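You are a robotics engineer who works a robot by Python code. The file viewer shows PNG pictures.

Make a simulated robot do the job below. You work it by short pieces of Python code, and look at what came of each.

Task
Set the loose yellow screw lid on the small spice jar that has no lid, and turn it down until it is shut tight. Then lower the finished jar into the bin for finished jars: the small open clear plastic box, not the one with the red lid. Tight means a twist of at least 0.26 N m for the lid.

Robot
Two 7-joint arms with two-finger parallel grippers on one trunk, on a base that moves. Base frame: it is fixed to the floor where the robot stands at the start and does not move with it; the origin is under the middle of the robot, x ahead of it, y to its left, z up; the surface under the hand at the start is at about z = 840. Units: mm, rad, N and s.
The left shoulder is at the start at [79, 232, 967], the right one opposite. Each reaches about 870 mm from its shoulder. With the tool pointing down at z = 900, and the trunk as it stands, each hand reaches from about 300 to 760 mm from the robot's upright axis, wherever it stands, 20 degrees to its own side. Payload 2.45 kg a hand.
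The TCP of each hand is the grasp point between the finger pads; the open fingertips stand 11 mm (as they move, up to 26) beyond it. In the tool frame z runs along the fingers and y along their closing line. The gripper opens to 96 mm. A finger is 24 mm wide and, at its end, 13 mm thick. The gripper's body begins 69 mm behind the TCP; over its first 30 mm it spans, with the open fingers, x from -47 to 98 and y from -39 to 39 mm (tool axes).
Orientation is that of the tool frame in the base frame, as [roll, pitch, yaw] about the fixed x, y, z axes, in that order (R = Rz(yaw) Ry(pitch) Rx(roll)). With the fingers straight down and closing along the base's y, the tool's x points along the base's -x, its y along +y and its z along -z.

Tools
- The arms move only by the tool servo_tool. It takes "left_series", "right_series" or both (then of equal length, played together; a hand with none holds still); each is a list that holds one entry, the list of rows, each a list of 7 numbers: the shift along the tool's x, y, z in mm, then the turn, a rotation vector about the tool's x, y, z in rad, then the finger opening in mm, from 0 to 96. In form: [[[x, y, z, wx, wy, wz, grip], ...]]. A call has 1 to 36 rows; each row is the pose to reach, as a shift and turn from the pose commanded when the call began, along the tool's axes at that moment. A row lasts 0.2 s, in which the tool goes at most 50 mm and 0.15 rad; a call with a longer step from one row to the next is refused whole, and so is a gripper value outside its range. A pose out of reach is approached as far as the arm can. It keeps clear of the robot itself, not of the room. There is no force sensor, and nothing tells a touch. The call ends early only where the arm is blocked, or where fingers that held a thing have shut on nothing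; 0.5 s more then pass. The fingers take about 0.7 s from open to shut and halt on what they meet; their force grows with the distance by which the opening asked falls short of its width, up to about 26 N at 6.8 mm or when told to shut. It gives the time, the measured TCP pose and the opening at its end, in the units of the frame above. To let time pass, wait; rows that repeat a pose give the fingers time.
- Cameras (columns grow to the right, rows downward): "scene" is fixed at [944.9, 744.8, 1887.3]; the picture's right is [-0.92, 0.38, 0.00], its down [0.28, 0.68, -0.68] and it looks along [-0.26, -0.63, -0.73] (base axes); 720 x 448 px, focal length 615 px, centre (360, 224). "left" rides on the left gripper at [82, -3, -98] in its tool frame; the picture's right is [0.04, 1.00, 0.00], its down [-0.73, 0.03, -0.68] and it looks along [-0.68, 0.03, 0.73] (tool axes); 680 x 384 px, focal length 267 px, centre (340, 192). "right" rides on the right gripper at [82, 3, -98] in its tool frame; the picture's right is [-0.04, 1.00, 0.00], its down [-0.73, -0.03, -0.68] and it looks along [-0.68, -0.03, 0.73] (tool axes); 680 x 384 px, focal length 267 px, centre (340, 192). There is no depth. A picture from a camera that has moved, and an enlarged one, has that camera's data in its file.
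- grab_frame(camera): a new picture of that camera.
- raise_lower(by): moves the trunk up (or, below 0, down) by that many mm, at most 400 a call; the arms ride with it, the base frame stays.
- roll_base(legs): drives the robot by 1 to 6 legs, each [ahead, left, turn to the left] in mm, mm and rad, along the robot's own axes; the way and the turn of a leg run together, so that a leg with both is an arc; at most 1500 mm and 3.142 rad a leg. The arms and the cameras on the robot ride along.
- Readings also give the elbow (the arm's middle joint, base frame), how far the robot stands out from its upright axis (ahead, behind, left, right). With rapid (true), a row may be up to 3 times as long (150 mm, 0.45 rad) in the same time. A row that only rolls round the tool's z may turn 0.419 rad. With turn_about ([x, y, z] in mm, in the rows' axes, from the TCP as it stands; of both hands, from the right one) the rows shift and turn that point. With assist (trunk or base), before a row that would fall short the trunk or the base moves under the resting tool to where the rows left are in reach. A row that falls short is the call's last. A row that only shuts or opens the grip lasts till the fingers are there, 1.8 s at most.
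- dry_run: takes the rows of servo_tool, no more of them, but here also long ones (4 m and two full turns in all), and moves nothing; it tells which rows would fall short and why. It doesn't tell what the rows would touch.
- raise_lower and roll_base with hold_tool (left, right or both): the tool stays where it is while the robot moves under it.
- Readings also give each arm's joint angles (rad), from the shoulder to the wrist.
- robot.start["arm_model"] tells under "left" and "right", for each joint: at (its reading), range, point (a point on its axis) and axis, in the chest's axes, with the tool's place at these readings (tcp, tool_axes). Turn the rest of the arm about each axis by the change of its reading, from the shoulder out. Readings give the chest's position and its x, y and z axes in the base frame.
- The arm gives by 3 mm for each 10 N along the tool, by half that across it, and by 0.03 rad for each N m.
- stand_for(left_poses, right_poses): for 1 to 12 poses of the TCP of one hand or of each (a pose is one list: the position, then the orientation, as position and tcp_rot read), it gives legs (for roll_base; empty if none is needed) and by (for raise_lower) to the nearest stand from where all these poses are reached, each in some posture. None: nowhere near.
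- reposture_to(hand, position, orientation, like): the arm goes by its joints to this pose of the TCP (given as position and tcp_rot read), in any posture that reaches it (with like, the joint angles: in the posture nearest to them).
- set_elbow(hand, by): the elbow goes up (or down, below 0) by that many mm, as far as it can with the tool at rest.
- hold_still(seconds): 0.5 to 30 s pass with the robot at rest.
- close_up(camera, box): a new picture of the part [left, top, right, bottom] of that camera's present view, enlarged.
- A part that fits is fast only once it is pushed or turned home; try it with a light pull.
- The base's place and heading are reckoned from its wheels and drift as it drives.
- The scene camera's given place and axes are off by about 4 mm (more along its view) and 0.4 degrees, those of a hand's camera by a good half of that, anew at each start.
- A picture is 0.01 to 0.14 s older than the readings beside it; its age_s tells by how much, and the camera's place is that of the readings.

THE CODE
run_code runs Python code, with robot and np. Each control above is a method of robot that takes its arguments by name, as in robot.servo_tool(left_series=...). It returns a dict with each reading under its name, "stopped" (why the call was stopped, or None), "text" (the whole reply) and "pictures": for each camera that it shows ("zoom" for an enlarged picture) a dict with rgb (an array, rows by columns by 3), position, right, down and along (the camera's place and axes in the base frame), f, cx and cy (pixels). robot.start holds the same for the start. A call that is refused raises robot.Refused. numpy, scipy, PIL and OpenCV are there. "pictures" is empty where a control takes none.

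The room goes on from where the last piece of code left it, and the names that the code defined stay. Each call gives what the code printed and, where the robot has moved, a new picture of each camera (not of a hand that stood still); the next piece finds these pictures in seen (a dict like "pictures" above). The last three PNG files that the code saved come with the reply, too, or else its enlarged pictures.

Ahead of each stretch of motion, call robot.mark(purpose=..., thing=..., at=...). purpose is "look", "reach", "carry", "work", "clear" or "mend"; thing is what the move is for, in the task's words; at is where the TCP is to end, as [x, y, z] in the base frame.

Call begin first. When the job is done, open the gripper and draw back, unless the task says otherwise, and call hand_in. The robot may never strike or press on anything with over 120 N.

Request:
begin()

```text
The code runs in /workdir/runs/start0.
time_s: 0.0
left_position: [494.0, 251.0, 1127.0]
left_tcp_rot: [3.141, 0.0, -3.142]
left_grip_width: 95.8
left_joint angles: [2.751, 0.663, -1.829, 1.349, -0.944, 2.012, -2.405]
left_elbow: [266.8, 419.0, 1184.7]
right_position: [418.2, -173.5, 1122.3]
right_tcp_rot: [-3.141, -0.002, -3.141]
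right_grip_width: 96.0
right_joint angles: [2.672, 0.656, -1.543, 1.63, -0.848, 2.011, -1.99]
right_elbow: [277.7, -418.3, 1180.5]
trunk travel left (down, up): [-140.0, 427.0]
robot x, y, heading: [-1.6, -0.2, 0.003]
stands out: [549.0, 308.0, 497.0, 486.0]
chest position: [65.5, 0.5, 971.4]
chest axes: [[0.9571, -0.0001, -0.2899], [0.0, 1.0, -0.0003], [0.2899, 0.0003, 0.9571]]
at 0 s; pictures: scene, right, left
```

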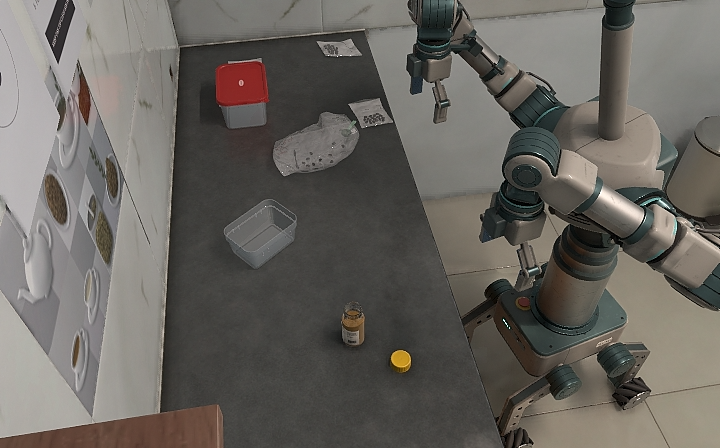

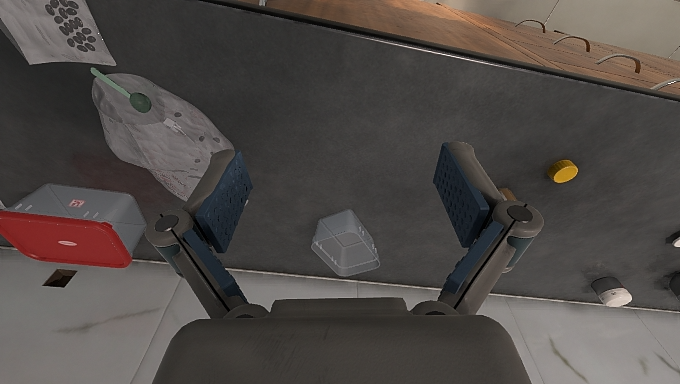

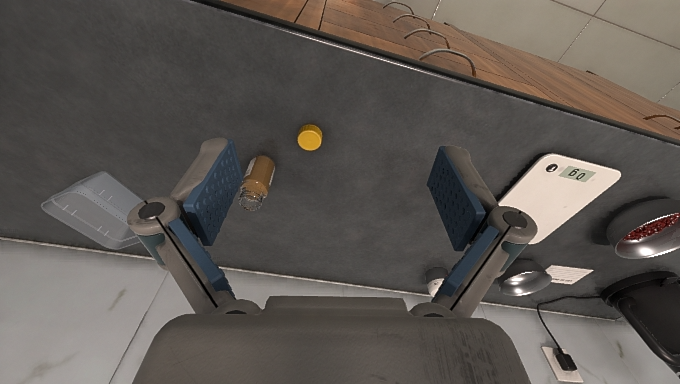

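```python
import json
from PIL import Image
s=robot.start
for k,v in s.items():
    if k not in('pictures','text'): print(k,v)
for c,p in s['pictures'].items():
    print(c,{k:v for k,v in p.items() if k!='rgb'})
z1=robot.close_up(camera='scene',box=[320,285,440,385])['pictures']['zoom']
z2=robot.close_up(camera='left',box=[220,110,340,220])['pictures']['zoom']
z3=robot.close_up(camera='scene',box=[205,185,325,285])['pictures']['zoom']
for z in (z1,z2,z3): print({k:v for k,v in z.items() if k!='rgb'}, z['rgb'].shape)
```

```text
stopped None
time_s 0.0
left_position [494.0, 251.0, 1127.0]
left_tcp_rot [3.141, 0.0, -3.142]
left_grip_width 95.8
left_joint angles [2.751, 0.663, -1.829, 1.349, -0.944, 2.012, -2.405]
left_elbow [266.8, 419.0, 1184.7]
right_position [418.2, -173.5, 1122.3]
right_tcp_rot [-3.141, -0.002, -3.141]
right_grip_width 96.0
right_joint angles [2.672, 0.656, -1.543, 1.63, -0.848, 2.011, -1.99]
right_elbow [277.7, -418.3, 1180.5]
trunk travel left (down, up) [-140.0, 427.0]
robot x, y, heading [-1.6, -0.2, 0.003]
stands out [549.0, 308.0, 497.0, 486.0]
chest position [65.5, 0.5, 971.4]
chest axes [[0.9571, -0.0001, -0.2899], [0.0, 1.0, -0.0003], [0.2899, 0.0003, 0.9571]]
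arm_model {'left': {'at': [2.75151, 0.66375, -1.82963, 1.34966, -0.94492, 2.01167, -2.40471], 'range': [[-1.15192, 2.96706], [-0.40143, 2.56563], [-2.56563, 2.56563], [0.03491, 2.51327], [-2.86234, 2.86234], [-2.00713, 2.00713], [-3.00197, 3.00197]], 'point': [[14.7, 161.1, 0.2], [14.7, 232.1, 0.2], [45.2, 295.5, 75.4], [130.3, 420.3, 264.6], [188.1, 382.1, 344.6], [299.0, 251.1, 474.8], [315.2, 251.1, 422.3]], 'axis': [[0.0001, -1.0, -0.0003], [-0.9268, -0.0002, 0.3756], [-0.2958, -0.6159, -0.7302], [0.8367, 0.2018, -0.5091], [-0.5146, 0.6079, -0.6047], [0.6421, 0.7406, 0.1981], [-0.2943, -0.0005, 0.9557]], 'slides': [False, False, False, False, False, False, False], 'tcp': [359.8, 251.2, 277.4], 'tool_axes': [[-0.9557, -0.0001, -0.2943], [-0.0003, 1.0, 0.0004], [0.2943, 0.0005, -0.9557]]}, 'right': {'at': [2.6714, 0.65572, -1.54217, 1.62961, -0.84788, 2.01044, -1.9895], 'range': [[-1.15192, 2.96706], [-0.40143, 2.56563], [-2.56563, 2.56563], [0.03491, 2.51327], [-2.86234, 2.86234], [-2.00713, 2.00713], [-3.00197, 3.00197]], 'point': [[14.8, -161.7, 0.1], [14.8, -232.7, 0.0], [51.4, -295.5, 73.0], [144.3, -417.9, 260.1], [178.5, -351.2, 334.8], [227.3, -173.2, 445.8], [243.5, -173.1, 393.2]], 'axis': [[0.0001, -1.0, -0.0003], [0.8938, 0.0002, -0.4485], [0.3555, -0.61, 0.7082], [-0.9012, -0.0228, 0.4327], [0.2264, 0.8266, 0.5152], [-0.8733, 0.4065, -0.2684], [0.2939, 0.0003, -0.9558]], 'slides': [False, False, False, False, False, False, False], 'tcp': [288.0, -173.1, 248.3], 'tool_axes': [[-0.9558, 0.0, -0.2939], [0.0, 1.0, 0.0003], [0.2939, 0.0003, -0.9558]]}}
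scene {'position': array([ 944.9,  744.8, 1887.3]), 'right': array([-0.9242,  0.382 ,  0.    ]), 'down': array([ 0.2797,  0.6766, -0.6811]), 'along': array([-0.2602, -0.6295, -0.7322]), 'f': 615.4, 'cx': 360.0, 'cy': 224.0, 'age_s': 0.041}
right {'position': array([ 335.8, -168.6, 1217.6]), 'right': array([ 0.0401,  0.9992, -0.0023]), 'down': array([ 0.7348, -0.028 ,  0.6777]), 'along': array([ 0.6771, -0.0288, -0.7354]), 'f': 267.0, 'cx': 340.0, 'cy': 192.0, 'age_s': 0.024}
left {'position': array([ 413. ,  248. , 1226.8]), 'right': array([-4.120e-02,  9.992e-01, -6.000e-04]), 'down': array([0.7334, 0.0307, 0.6791]), 'along': array([ 0.6786,  0.0275, -0.734 ]), 'f': 267.0, 'cx': 340.0, 'cy': 192.0, 'age_s': 0.05}
{'position': array([ 944.9,  744.8, 1887.3]), 'right': array([-0.9242,  0.382 ,  0.    ]), 'down': array([ 0.2797,  0.6766, -0.6811]), 'along': array([-0.2602, -0.6295, -0.7322]), 'f': 2757.1, 'cx': 270.4, 'cy': -273.3, 'age_s': 0.041} (448, 720, 3)
{'position': array([ 413. ,  248. , 1226.8]), 'right': array([-4.120e-02,  9.992e-01, -6.000e-04]), 'down': array([0.7334, 0.0307, 0.6791]), 'along': array([ 0.6786,  0.0275, -0.734 ]), 'f': 932.1, 'cx': 549.5, 'cy': 286.3, 'age_s': 0.05} (384, 680, 3)
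{'position': array([ 944.9,  744.8, 1887.3]), 'right': array([-0.9242,  0.382 ,  0.    ]), 'down': array([ 0.2797,  0.6766, -0.6811]), 'along': array([-0.2602, -0.6295, -0.7322]), 'f': 2757.1, 'cx': 785.6, 'cy': 174.7, 'age_s': 0.041} (448, 720, 3)
at 0 s; pictures: 002_zoom.png, 003_zoom.png, 004_zoom.png
```

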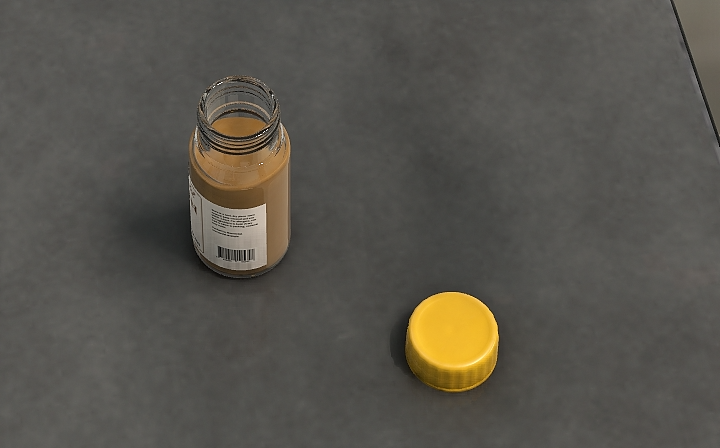

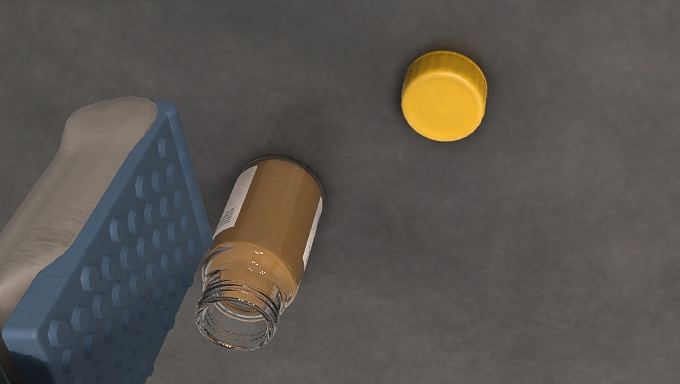

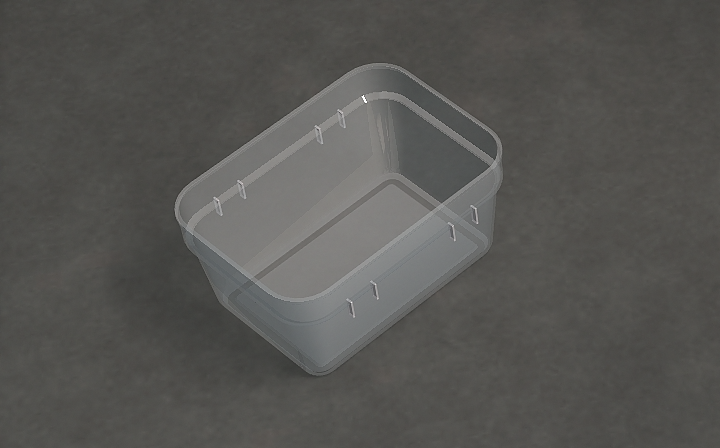

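```python
import cv2
from scipy.spatial.transform import Rotation as Rot
def ray(p,u,v):
    d=p['along']+p['right']*(u-p['cx'])/p['f']+p['down']*(v-p['cy'])/p['f']
    return np.array(p['position'],float),d/np.linalg.norm(d)
def proj(p,X):
    d=np.asarray(X,float)-p['position']
    return np.stack([p['cx']+p['f']*(d@p['right'])/(d@p['along']),p['cy']+p['f']*(d@p['down'])/(d@p['along'])],-1)
def onz(p,u,v,z):
    o,d=ray(p,u,v); return o+d*(z-o[2])/d[2]
def tri(obs):
    A=np.zeros((3,3));b=np.zeros(3)
    for p,u,v in obs:
        o,d=ray(p,u,v);M=np.eye(3)-np.outer(d,d);A+=M;b+=M@o
    X=np.linalg.solve(A,b)
    return X,[np.linalg.norm(np.cross(X-ray(p,u,v)[0],ray(p,u,v)[1])) for p,u,v in obs]
np.set_printoptions(precision=2,suppress=True)
print('lid top',tri([(z1,452.5,329),(z2,442.5,105)]))
print('jar mouth',tri([(z1,238,108),(z2,236,321)]))
zs_j=robot.close_up(camera='scene',box=[315,295,425,380])['pictures']['zoom']
zl_l=robot.close_up(camera='left',box=[280,108,340,168])['pictures']['zoom']
zl_j=robot.close_up(camera='left',box=[225,150,290,216])['pictures']['zoom']
zr=robot.close_up(camera='right',box=[480,140,600,220])['pictures']['zoom']
for i,z in enumerate((zl_l,zl_j,zr)): Image.fromarray(z['rgb']).save(f'a{i}.png')
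```

```text
lid top (array([641.71, 210.02, 858.76]), [np.float64(1.804444468094937), np.float64(1.8044444680949885)])
jar mouth (array([703.51, 124.55, 940.29]), [np.float64(0.8110870481276), np.float64(0.8110870481275633)])
at 0 s; pictures: a0.png, a1.png, a2.png
```

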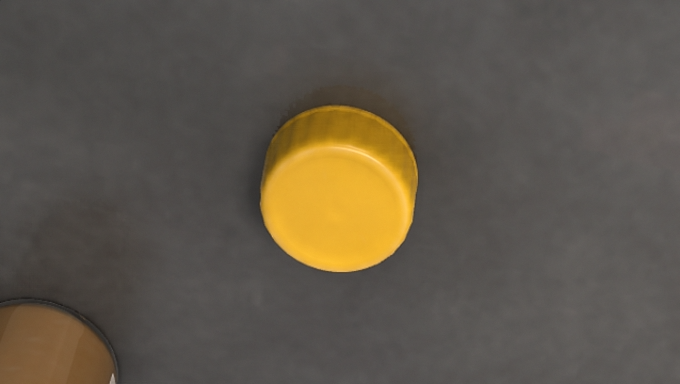

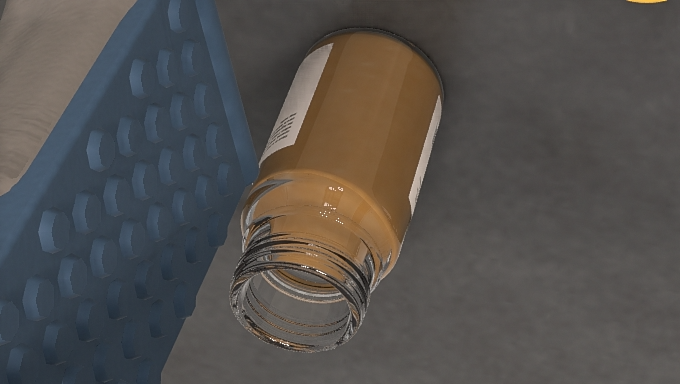

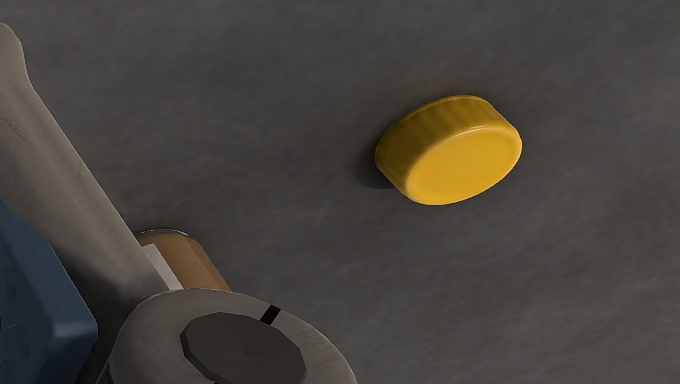

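```python
from scipy.optimize import least_squares
def ymask(rgb):
    h=cv2.cvtColor(rgb,cv2.COLOR_RGB2HSV)
    m=((h[...,0]>=18)&(h[...,0]<=32)&(h[...,1]>150)&(h[...,2]>60)).astype(np.uint8)
    n,l,st,_=cv2.connectedComponentsWithStats(m)
    k=1+np.argmax(st[1:,4]); return (l==k).astype(np.uint8)
th=np.linspace(0,2*np.pi,120,endpoint=False)
def circ(c,r,z): return np.c_[c[0]+r*np.cos(th),c[1]+r*np.sin(th),np.full_like(th,z)]
dirs=np.c_[np.cos(th),np.sin(th)][::3]
def supp(pts): return (pts@dirs.T).max(0)
def msupp(m):
    v,u=np.nonzero(m); return supp(np.c_[u+.5,v+.5])+.4
for nm,p in (('scene',zs_j),('left',zl_l),('right',zr)):
    S=msupp(ymask(p['rgb']))
    f=lambda q: supp(proj(p,np.r_[circ(q,q[2],840),circ(q,q[2]-.3,840+q[3]-1.5),circ(q,q[2]-1.8,840+q[3])]))-S
    r=least_squares(f,[642,210,20,19]); print(nm,r.x,np.std(r.fun))
def draw(p,curves,name,scale=1):
    im=p['rgb'].copy()
    if scale!=1: im=cv2.resize(im,None,fx=scale,fy=scale,interpolation=cv2.INTER_CUBIC)
    for c in curves:
        q=(proj(p,c)*scale-.5)
        cv2.polylines(im,[np.round(q*16).astype(np.int32)],True,(0,255,0),1,cv2.LINE_AA,4)
    Image.fromarray(im).save(name)
J=[703.5,124.5]
cs=[circ(J,17,940),circ(J,22.5,843),circ(J,22.5,908)]
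draw(zs_j,cs,'a0.png',2);draw(zl_j,cs,'a1.png',2)
zb_r=robot.close_up(camera='right',box=[285,195,405,285])['pictures']['zoom']
zb_l=robot.close_up(camera='left',box=[30,160,180,260])['pictures']['zoom']
Image.fromarray(np.vstack([zb_r['rgb'],zb_l['rgb']])).save('a2.png')
```

```text
scene [640.7  211.9   19.71  17.8 ] 0.3080013139432486
left [644.69 208.36  19.44  17.91] 0.5247047241005202
right [642.69 209.58  19.25  16.71] 1.5258868723026204
at 0 s; pictures: a0.png, a1.png, a2.png
```

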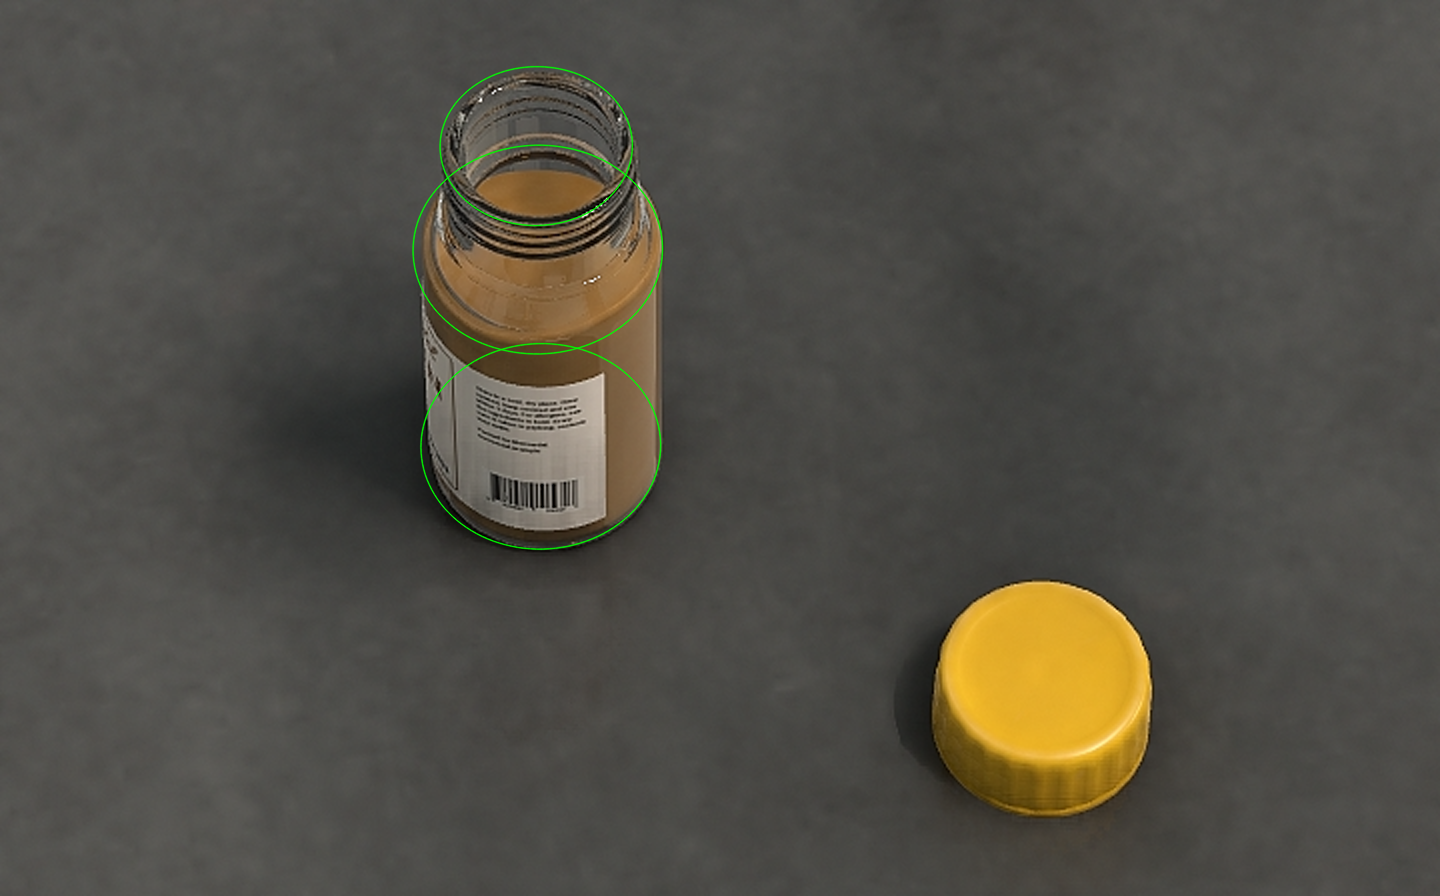

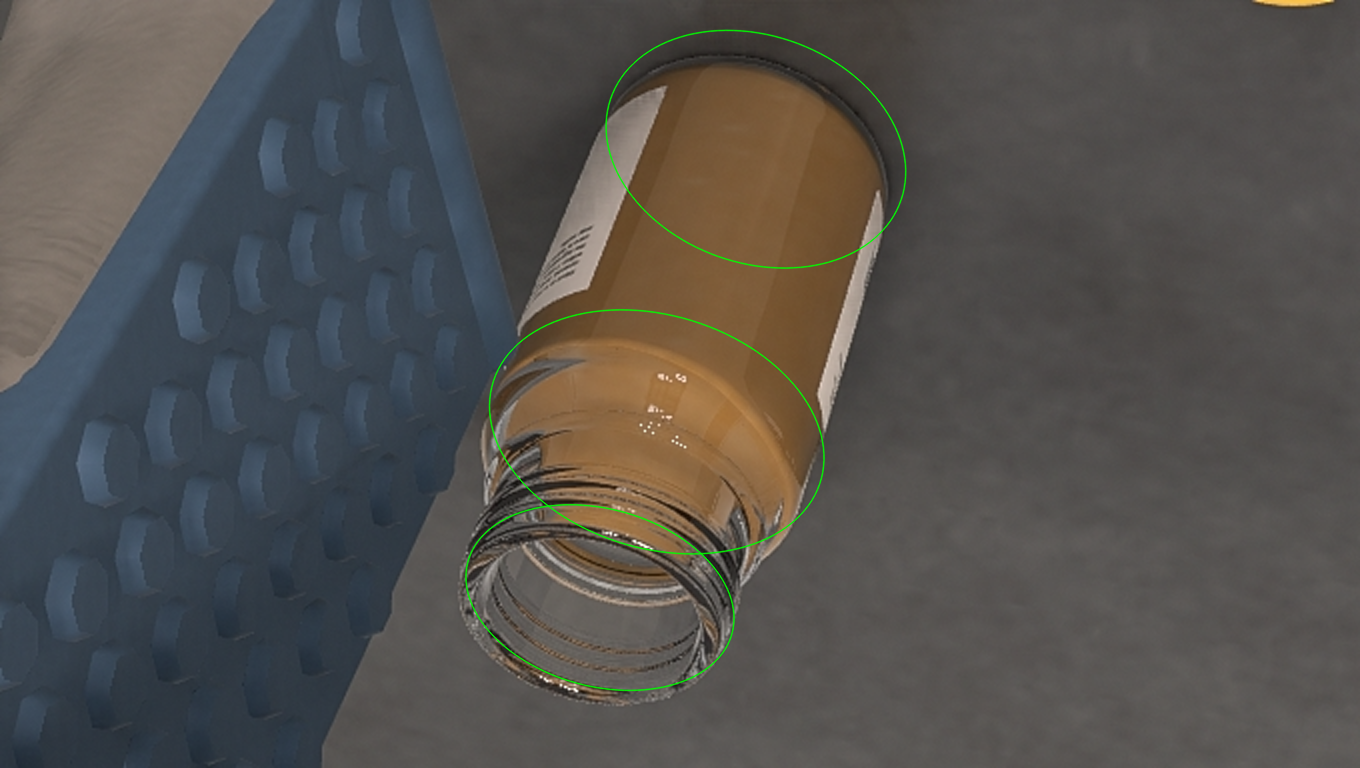

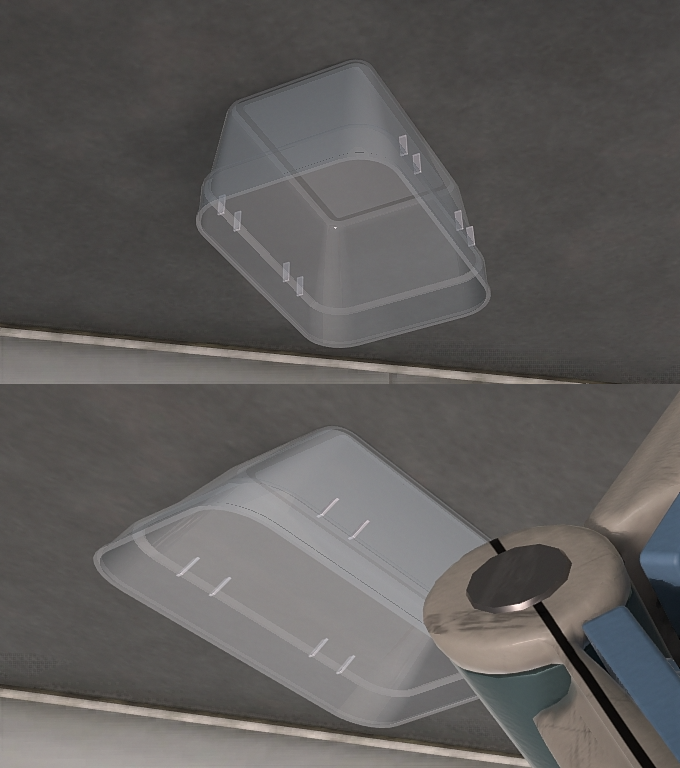

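```python
A=[(341,118),(319,134),(241,189),(218,206),(475,214),(452,232),(375,291),(350,308)]
B=[(221,205),(237,221),(286,272),(299,287),(403,145),(417,163),(458,220),(470,236)]
T=np.array([tri([(z3,*a),(zb_r,*b)])[0] for a,b in zip(A,B)]);print(T,T.mean(0))
d=(T[3]-T[0]+T[7]-T[4])[:2];ang=np.arctan2(d[1],d[0]);print('bin ang',np.degrees(ang))
def rrect(c,a,L,W,r,z):
    P=[]
    for k,(sx,sy) in enumerate([(1,1),(-1,1),(-1,-1),(1,-1)]):
        for t in np.linspace(0,np.pi/2,8)+k*np.pi/2:
            P.append([sx*(L/2-r)+r*np.cos(t),sy*(W/2-r)+r*np.sin(t)])
    P=np.array(P)@np.array([[np.cos(a),np.sin(a)],[-np.sin(a),np.cos(a)]])+c[:2]
    return np.c_[P,np.full(len(P),z)]
C=T.mean(0)
cs=[rrect(C,ang,150,102,18,C[2]+20),rrect(C,ang,130,80,10,840)]
draw(z3,cs,'a0.png');draw(zb_r,cs,'a1.png')
P=s['pictures']
print('edge scene',[onz(P['scene'],u,v,840) for u,v in [(366,32),(420,200),(470,350),(499,445)]])
print('edge left',[onz(P['left'],u,v,840) for u,v in [(210,3),(450,76),(670,140)]])
print('wall',[onz(P['scene'],u,v,840) for u,v in [(180,48),(170,220),(161,400)]])
print('bag',[onz(P['scene'],u,v,850) for u,v in [(275,175),(330,167),(358,135),(322,113)]])
print('scale',[onz(P['left'],u,v,855) for u,v in [(545,153),(620,172),(535,243)]])
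zw=robot.close_up(camera='scene',box=[400,0,720,448])['pictures']['zoom'];Image.fromarray(cv2.resize(zw['rgb'],None,fx=2,fy=2,interpolation=cv2.INTER_CUBIC)).save('a2.png')
```

```text
[[ 781.71 -235.15  887.15]
 [ 795.03 -228.65  887.03]
 [ 840.8  -207.48  886.44]
 [ 854.27 -201.2   886.5 ]
 [ 739.52 -147.92  887.03]
 [ 753.4  -141.34  886.52]
 [ 798.88 -120.29  885.81]
 [ 812.76 -114.05  885.92]] [ 797.05 -174.51  886.55]
bin ang 24.947805304744907
edge scene [array([ 226.53, -941.65,  840.  ]), array([ 408.79, -173.38,  840.  ]), array([502.59, 236.93, 840.  ]), array([549.8 , 422.89, 840.  ])]
edge left [array([470.18,  94.88, 840.  ]), array([541.9 , 408.02, 840.  ]), array([629.31, 808.56, 840.  ])]
wall [array([  808.74, -1076.8 ,   840.  ]), array([ 978.46, -337.13,  840.  ]), array([1078.95,  112.66,  840.  ])]
bag [array([ 708.03, -381.5 ,  850.  ]), array([ 571.21, -357.11,  850.  ]), array([ 457.68, -447.83,  850.  ]), array([ 513.23, -574.7 ,  850.  ])]
scale [array([653.76, 600.42, 855.  ]), array([687.75, 755.91, 855.  ]), array([897.85, 717.19, 855.  ])]
at 0 s; pictures: a0.png, a1.png, a2.png
```

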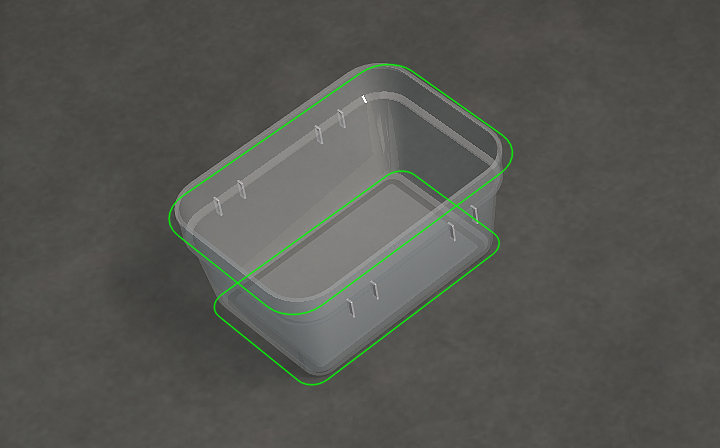

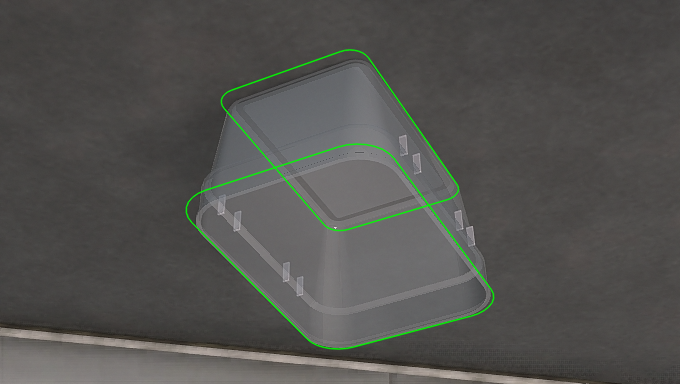

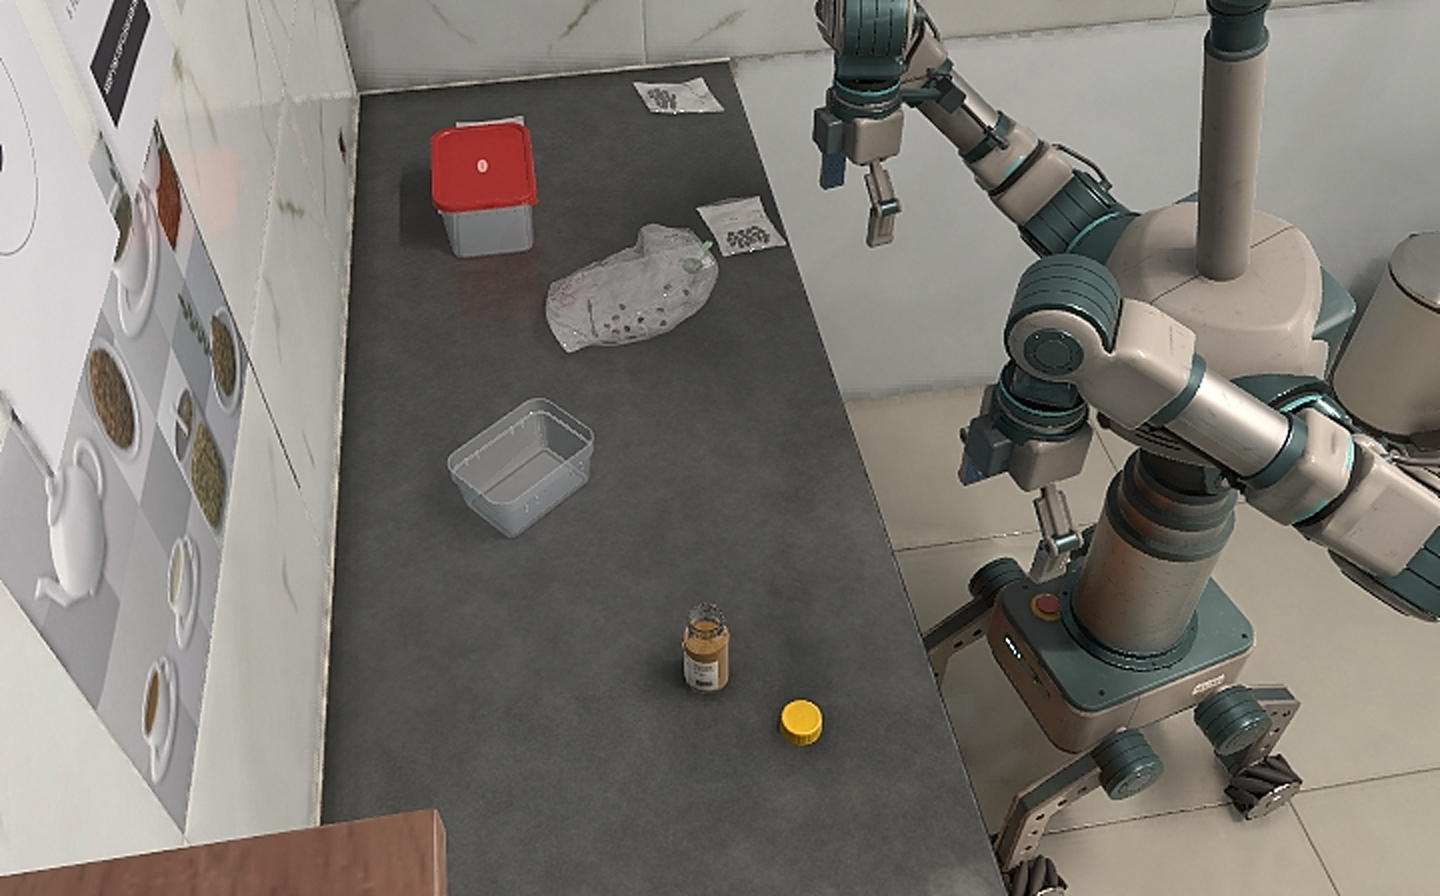

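```python
print('wheels',[onz(P['scene'],u,v,60) for u,v in [(518,440),(631,394)]])
print('knees',[onz(P['scene'],u,v,250) for u,v in [(565,382),(615,358),(497,291)]])
print('floor line left',[onz(P['left'],u,v,0) for u,v in [(430,20),(590,72),(670,102)]])
n=np.array([np.cos(-.225),np.sin(-.225),0])
print([onz(P['left'],u,v,0)@n for u,v in [(430,20),(590,72),(670,102)]])
print([onz(P['right'],u,v,0)@n for u,v in [(440,3),(560,32),(675,58)]], P['right']['position']@n,P['left']['position']@n)
def rpy(R): return Rot.from_matrix(R).as_euler('xyz')
def Rm(e): return Rot.from_euler('xyz',e).as_matrix()
def Rdown(a):  # a: azimuth of the tool x (camera side)
    x=np.array([np.cos(a),np.sin(a),0]);z=np.array([0,0,-1.]);return np.c_[x,np.cross(z,x),z]
def Rside(az,tilt):
    z=np.array([np.cos(az)*np.cos(tilt),np.sin(az)*np.cos(tilt),-np.sin(tilt)])
    x=np.array([np.cos(az)*np.sin(tilt),np.sin(az)*np.sin(tilt),np.cos(tilt)]);return np.c_[x,np.cross(z,x),z]
def pose(p,R): return [float(v) for v in list(p)+list(rpy(R))]
D=Rdown(np.pi)
top=[pose([643,210,866],D),pose([704,125,985],D),pose([704,125,950],D),pose([798,-176,1040],D),pose([798,-176,952],D)]
r=robot.stand_for(right_poses=top,left_poses=[pose([704,125,882],Rside(-.9,.17))]*5);print(r['text'])
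r=robot.stand_for(left_poses=top,right_poses=[pose([704,125,882],Rside(.9,.17))]*5);print(r['text'])
zc=robot.close_up(camera='left',box=[340,0,680,160])['pictures']['zoom']
zc2=robot.close_up(camera='right',box=[400,0,680,120])['pictures']['zoom']
zc3=robot.close_up(camera='scene',box=[440,260,720,448])['pictures']['zoom']
```

```text
wheels [array([193.65, 191.78,  60.  ]), array([-226.35,  200.04,   60.  ])]
knees [array([ 49.14, 151.78, 250.  ]), array([-137.8 ,  142.53,  250.  ]), array([  60.63, -211.15,  250.  ])]
floor line left [array([614.31, 608.74,   0.  ]), array([ 779.24, 1368.03,    0.  ]), array([ 897.36, 1842.04,    0.  ])]
[np.float64(463.0071073733302), np.float64(454.38022337740307), np.float64(463.7709699598398)]
[np.float64(451.22062127653413), np.float64(452.27961992032823), np.float64(447.5814874228122)] 364.95159380916346 347.2595884108007
legs: [[150.0, 150.0, 0.0], [0.0, 0.0, 0.262]]
by: 100.0
legs: None
by: None
at 0 s; pictures: scene, 014_zoom.png, 015_zoom.png, 016_zoom.png
```

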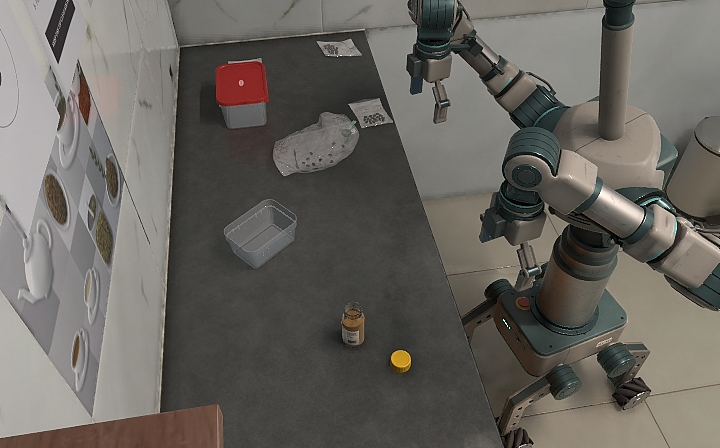

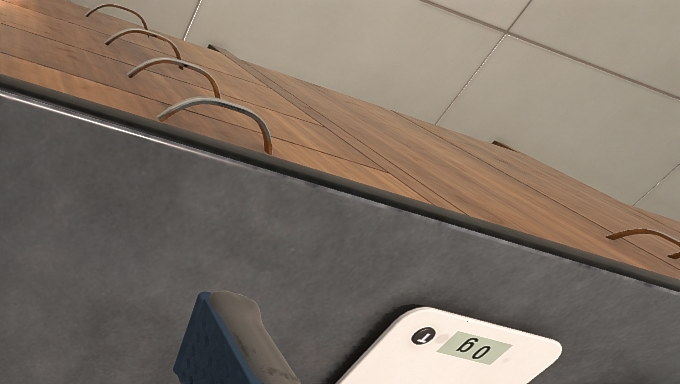

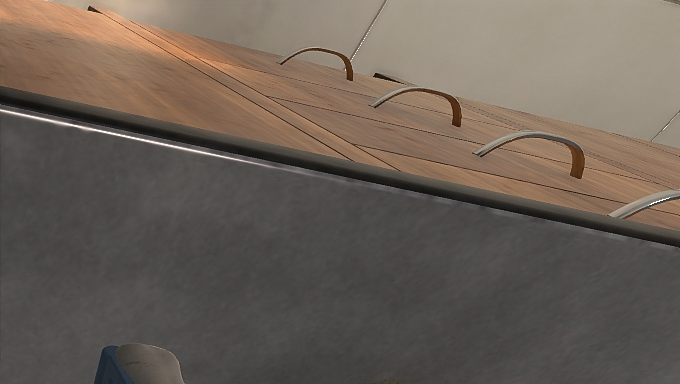

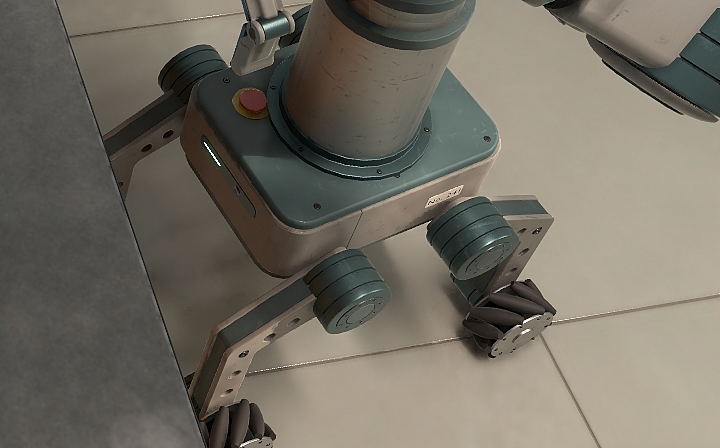

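```python
AM=s['arm_model']
def fk(hand,q):
    m=AM[hand];R=np.eye(3);t=np.zeros(3);pts=[]
    for i in range(7):
        a=np.array(m['axis'][i]);a/=np.linalg.norm(a);p=np.array(m['point'][i])
        pts.append(R@p+t)
        Ri=cv2.Rodrigues(a*(q[i]-m['at'][i]))[0]
        t=t+R@(p-Ri@p);R=R@Ri
    return R@np.array(m['tcp'])+t,R@np.array(m['tool_axes']).T,np.array(pts)
CH=np.array(s['chest axes']).T;CP=np.array(s['chest position'])
def Rz(a): return Rot.from_euler('z',a).as_matrix()
def chest(b,dz=0): return Rz(b[2])@CP+[b[0],b[1],dz],Rz(b[2])@CH
def ik(hand,p,R,q0,ch):
    cp,cr=ch;rg=np.array(AM[hand]['range'])
    def f(q):
        a,b,_=fk(hand,q)
        return np.r_[cr@a+cp-p,200*cv2.Rodrigues(R.T@cr@b)[0].ravel(),.5*(q-q0)]
    r=least_squares(f,np.clip(q0,rg[:,0]+.02,rg[:,1]-.02),bounds=(rg[:,0]+.01,rg[:,1]-.01),max_nfev=60)
    return r.x,np.linalg.norm(r.fun[:6]),cr@fk(hand,r.x)[2][3]+cp
for h in('left','right'):
    a,b,pts=fk(h,s[h+'_joint angles']);print(CH@a+CP,np.linalg.norm(pts[3]-pts[1]),np.linalg.norm(pts[5]-pts[3]),np.linalg.norm(a-pts[5]))
    q=np.array(s[h+'_joint angles']);q[3]=.035;pts=fk(h,q)[2];print(np.linalg.norm(pts[5]-pts[1]))
tt=np.array([np.sin(.225),np.cos(.225),0])
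for u,v in[(420,58),(476,76),(383,8),(414,14)]:
    o,d=ray(P['left'],u,v);X=o+d*(452-o@n)/(d@n);print('handle',X,X@tt)
for b in [(130,100,-.225),(140,150,-.225),(150,200,-.225),(120,150,-.1)]:
    ch=chest(b);print(b,np.array([b[0],b[1],0])@n)
    q=np.array(s['right_joint angles'])
    for tp in top:
        q,e,el=ik('right',np.array(tp[:3]),D,q,ch);print('  R',tp[:3],q,round(e,1),el)
    for az in(-.7,-1.0,-1.3):
        q,e,el=ik('left',np.array([704,125,882.]),Rside(az,.2),np.array(s['left_joint angles']),ch);print('  L',az,q,round(e,1),el)
```

```text
[ 490.24  251.35 1132.58] 344.5140912104554 318.23319529207436 206.55122851275215
660.9062333840587
[ 413.06 -172.83 1125.56] 344.5595711532215 318.20053445805297 206.61740003374385
660.915295954965
handle [554.21 395.51 717.71] 509.1844112470762
handle [579.12 504.36 722.36] 620.8543573823357
handle [552.52 388.11 219.82] 501.60198025069275
handle [582.11 517.41 100.75] 634.2369745213642
(130, 100, -0.225) 104.41259770578809
  R [643.0, 210.0, 866.0] [ 2.23 -0.38 -1.73  0.98 -1.13  1.53 -2.05] 0.0 [ 472.42  -58.64 1072.99]
  R [704.0, 125.0, 985.0] [ 2.34 -0.36 -1.68  0.57 -1.09  1.8  -2.41] 0.0 [ 459.3   -60.04 1107.06]
  R [704.0, 125.0, 950.0] [ 2.29 -0.3  -1.7   0.72 -1.11  1.72 -2.34] 0.0 [ 468.53  -80.65 1097.26]
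  R [798.0, -176.0, 1040.0] [ 2.27 -0.01 -1.44  0.32 -1.57  1.9  -2.99] 29.0 [ 468.74 -181.69 1106.5 ]
  R [798.0, -176.0, 952.0] [ 2.14  0.   -1.47  0.36 -1.57  1.84 -2.99] 7.6 [ 483.36 -188.41 1064.59]
  L -0.7 [ 2.14  1.11 -2.05  2.4  -0.05 -0.77 -1.43] 0.0 [ 494.2   558.81 1001.77]
  L -1.0 [ 2.13  1.21 -2.03  2.26 -0.11 -0.25 -1.46] 0.0 [470.78 579.78 994.  ]
  L -1.3 [ 2.09  1.2  -1.98  2.06  0.01  0.23 -1.65] 0.0 [474.6  577.13 989.97]
(140, 150, -0.225) 103.00522066989025
  R [643.0, 210.0, 866.0] [ 2.26 -0.2  -1.75  1.22 -1.11  1.47 -2.  ] 0.0 [ 486.52  -66.53 1090.18]
  R [704.0, 125.0, 985.0] [ 2.37 -0.15 -1.7   0.88 -1.05  1.73 -2.33] 0.0 [ 471.35  -81.99 1126.06]
  R [704.0, 125.0, 950.0] [ 2.31 -0.11 -1.71  0.98 -1.09  1.67 -2.28] 0.0 [ 478.76  -95.2  1111.43]
  R [798.0, -176.0, 1040.0] [ 2.26  0.12 -1.45  0.43 -1.57  1.91 -2.99] 28.6 [ 471.45 -173.82 1104.95]
  R [798.0, -176.0, 952.0] [ 2.13  0.14 -1.47  0.49 -1.57  1.85 -2.99] 7.9 [ 484.03 -185.61 1062.59]
  L -0.7 [ 2.07  0.94 -1.97  2.38 -0.01 -0.93 -1.41] 0.0 [ 544.47  563.55 1002.41]
  L -1.0 [ 2.09  1.06 -1.98  2.27 -0.09 -0.41 -1.44] 0.0 [518.5  595.05 998.22]
  L -1.3 [ 2.02  1.09 -1.9   2.09 -0.04  0.08 -1.57] 0.0 [514.12 600.8  986.59]
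(150, 200, -0.225) 101.5978436339924
  R [643.0, 210.0, 866.0] [ 2.26 -0.05 -1.75  1.41 -1.14  1.45 -1.97] 0.0 [ 494.09  -70.2  1096.65]
  R [704.0, 125.0, 985.0] [ 2.39  0.02 -1.73  1.07 -1.04  1.7  -2.32] 0.0 [ 472.93  -86.72 1136.45]
  R [704.0, 125.0, 950.0] [ 2.34  0.04 -1.74  1.16 -1.08  1.64 -2.28] 0.0 [ 479.55  -97.72 1120.85]
  R [798.0, -176.0, 1040.0] [ 2.26  0.24 -1.46  0.54 -1.57  1.91 -2.99] 32.7 [ 469.4  -163.65 1102.32]
  R [798.0, -176.0, 952.0] [ 2.13  0.27 -1.48  0.61 -1.57  1.84 -2.99] 12.9 [ 479.19 -178.62 1059.98]
  L -0.7 [ 2.02  0.77 -1.9   2.34  0.03 -1.06 -1.41] 0.0 [586.45 562.12 999.28]
  L -1.0 [ 2.05  0.9  -1.94  2.26 -0.06 -0.55 -1.44] 0.0 [562.66 602.48 999.94]
  L -1.3 [ 1.99  0.96 -1.87  2.09 -0.08 -0.05 -1.51] 0.0 [553.76 616.48 987.67]
(120, 150, -0.1) 83.50933852851138
  R [643.0, 210.0, 866.0] [ 2.25 -0.05 -1.77  1.29 -1.14  1.48 -1.96] 0.0 [ 497.58  -72.52 1090.  ]
  R [704.0, 125.0, 985.0] [ 2.36  0.01 -1.74  0.97 -1.06  1.72 -2.28] 0.0 [ 480.49  -92.56 1128.57]
  R [704.0, 125.0, 950.0] [ 2.33  0.04 -1.78  1.06 -1.07  1.65 -2.25] 0.0 [ 485.77 -103.28 1117.55]
  R [798.0, -176.0, 1040.0] [ 2.27  0.25 -1.49  0.46 -1.57  1.93 -2.99] 23.2 [ 479.66 -175.63 1105.22]
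  R [798.0, -176.0, 952.0] [ 2.14  0.29 -1.5   0.52 -1.57  1.87 -2.99] 2.4 [ 491.77 -189.12 1062.21]
  L -0.7 [ 2.02  0.76 -1.9   2.21  0.01 -0.82 -1.42] 0.0 [ 509.23  561.48 1000.47]
  L -1.0 [ 2.01  0.85 -1.89  2.1  -0.06 -0.32 -1.45] 0.0 [490.97 587.58 994.64]
  L -1.3 [ 1.97  0.86 -1.84  1.9  -0.02  0.16 -1.58] 0.0 [490.89 588.68 985.12]
at 0 s; pictures: none, as the robot has not moved
```

```python
def row(p0,R0,p,R,g): return [float(v) for v in list(R0.T@(np.asarray(p,float)-p0))+list(Rot.from_matrix(R0.T@R).as_rotvec())+[g]]
pR=np.array(s['right_position']);RR=Rm(s['right_tcp_rot'])
for p in [(660,-232,950),(700,-232,950),(720,-232,950),(750,-232,950),(790,-232,950),(680,-232,1040),(700,-232,1040),(720,-232,1040),(700,-232,1150),(650,-232,1150),(760,-232,866),(800,-232,866)]:
    r=robot.dry_run(right_series=[[row(pR,RR,p,Rdown(np.pi/2),96)]]);print(p,r['text'])
```

```text
(660, -232, 950) every row is in reach
(700, -232, 950) every row is in reach
(720, -232, 950) right hand would fall short: row 1 (row 1: the arm is stretched; short by 6.0 mm and 0.017 rad; no clear posture reaches the last pose from here; it does with the base 100.0 mm ahead and 0.0 to the left; it does with the tool turned by [0.0, -0.262, 0.0] rad about the base axes; with assist the robot looks for a place from which the rows are in reach)
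(750, -232, 950) right hand would fall short: row 1 (row 1: the arm is stretched; short by 47.0 mm and 0.192 rad; no clear posture reaches the last pose from here; it does with the base 100.0 mm ahead and 0.0 to the left; it does with the tool turned by [0.0, -0.524, 0.0] rad about the base axes; with assist the robot looks for a place from which the rows are in reach)
(790, -232, 950) right hand would fall short: row 1 (row 1: the arm is stretched; short by 99.0 mm and 0.367 rad; no clear posture reaches the last pose from here; it does with the base 200.0 mm ahead and 0.0 to the left; with assist the robot looks for a place from which the rows are in reach)
(680, -232, 1040) every row is in reach
(700, -232, 1040) right hand would fall short: row 1 (row 1: joint 6 at its end (1 is at the shoulder); short by 23.0 mm and 0.122 rad; no clear posture reaches the last pose from here; it does with the base 100.0 mm ahead and 0.0 to the left; it does with the tool turned by [0.367, -0.367, 0.0] rad about the base axes; with assist the robot looks for a place from which the rows are in reach)
(720, -232, 1040) right hand would fall short: row 1 (row 1: joint 6 at its end (1 is at the shoulder); short by 47.0 mm and 0.227 rad; no clear posture reaches the last pose from here; it does with the base 100.0 mm ahead and 0.0 to the left; it does with the tool turned by [0.0, -0.524, 0.0] rad about the base axes; with assist the robot looks for a place from which the rows are in reach)
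(700, -232, 1150) right hand would fall short: row 1 (row 1: joint 3, 6 at its end (1 is at the shoulder); short by 84.0 mm and 0.454 rad; no clear posture reaches the last pose from here; it does with the base 100.0 mm ahead and 0.0 to the left and the trunk moved by 150.0; with assist the robot looks for a place from which the rows are in reach)
(650, -232, 1150) right hand would fall short: row 1 (row 1: joint 3, 6 at its end (1 is at the shoulder); short by 36.0 mm and 0.227 rad; the last pose is in reach with the trunk moved by 150.0 mm; with assist the robot looks for a place from which the rows are in reach)
(760, -232, 866) right hand would fall short: row 1 (row 1: the arm is stretched; short by 35.0 mm and 0.122 rad; no clear posture reaches the last pose from here; it does with the base 100.0 mm ahead and 0.0 to the left; it does with the tool turned by [0.367, -0.367, 0.0] rad about the base axes; with assist the robot looks for a place from which the rows are in reach)
(800, -232, 866) right hand would fall short: row 1 (row 1: the arm is stretched; short by 92.0 mm and 0.297 rad; no clear posture reaches the last pose from here; it does with the base 200.0 mm ahead and 0.0 to the left; with assist the robot looks for a place from which the rows are in reach)
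at 0 s; pictures: scene
```

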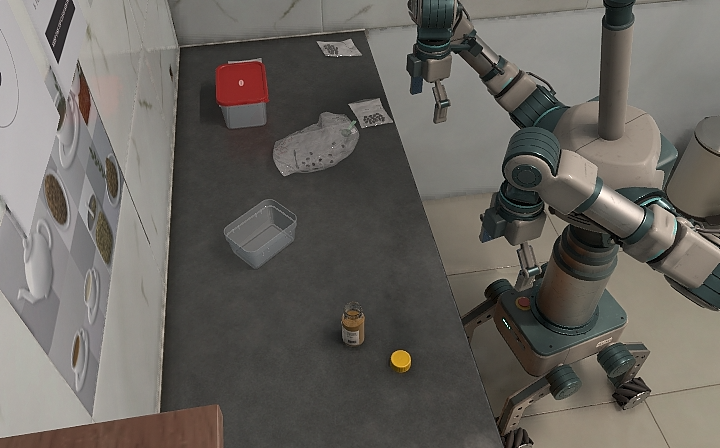

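```python
g1=robot.close_up(camera='scene',box=[385,0,545,130])['pictures']['zoom']
g2=robot.close_up(camera='scene',box=[460,120,620,300])['pictures']['zoom']
def box(p,R,x0,x1,y0,y1,z0,z1):
    cs=[]
    for z in(z0,z1): cs.append(np.array([[x0,y0,z],[x1,y0,z],[x1,y1,z],[x0,y1,z]])@R.T+p)
    return cs
pL=np.array(s['left_position']);RL=Rm(s['left_tcp_rot'])
draw(g1,box(pR,RR,-47,98,-39,39,-69,-99)+box(pR,RR,-12,12,-48,48,0,0),'a0.png',2)
draw(g2,box(pL,RL,-47,98,-39,39,-69,-99)+box(pL,RL,-12,12,-48,48,0,0),'a1.png',2)
for u,v in[(553,217),(537,197)]:
    o,d=ray(zc3,u,v);print(o+d*(-309-o[0])/d[0])
```

```text
[-309.    135.67  171.44]
[-309.    103.03  172.85]
at 0 s; pictures: a0.png, a1.png
```

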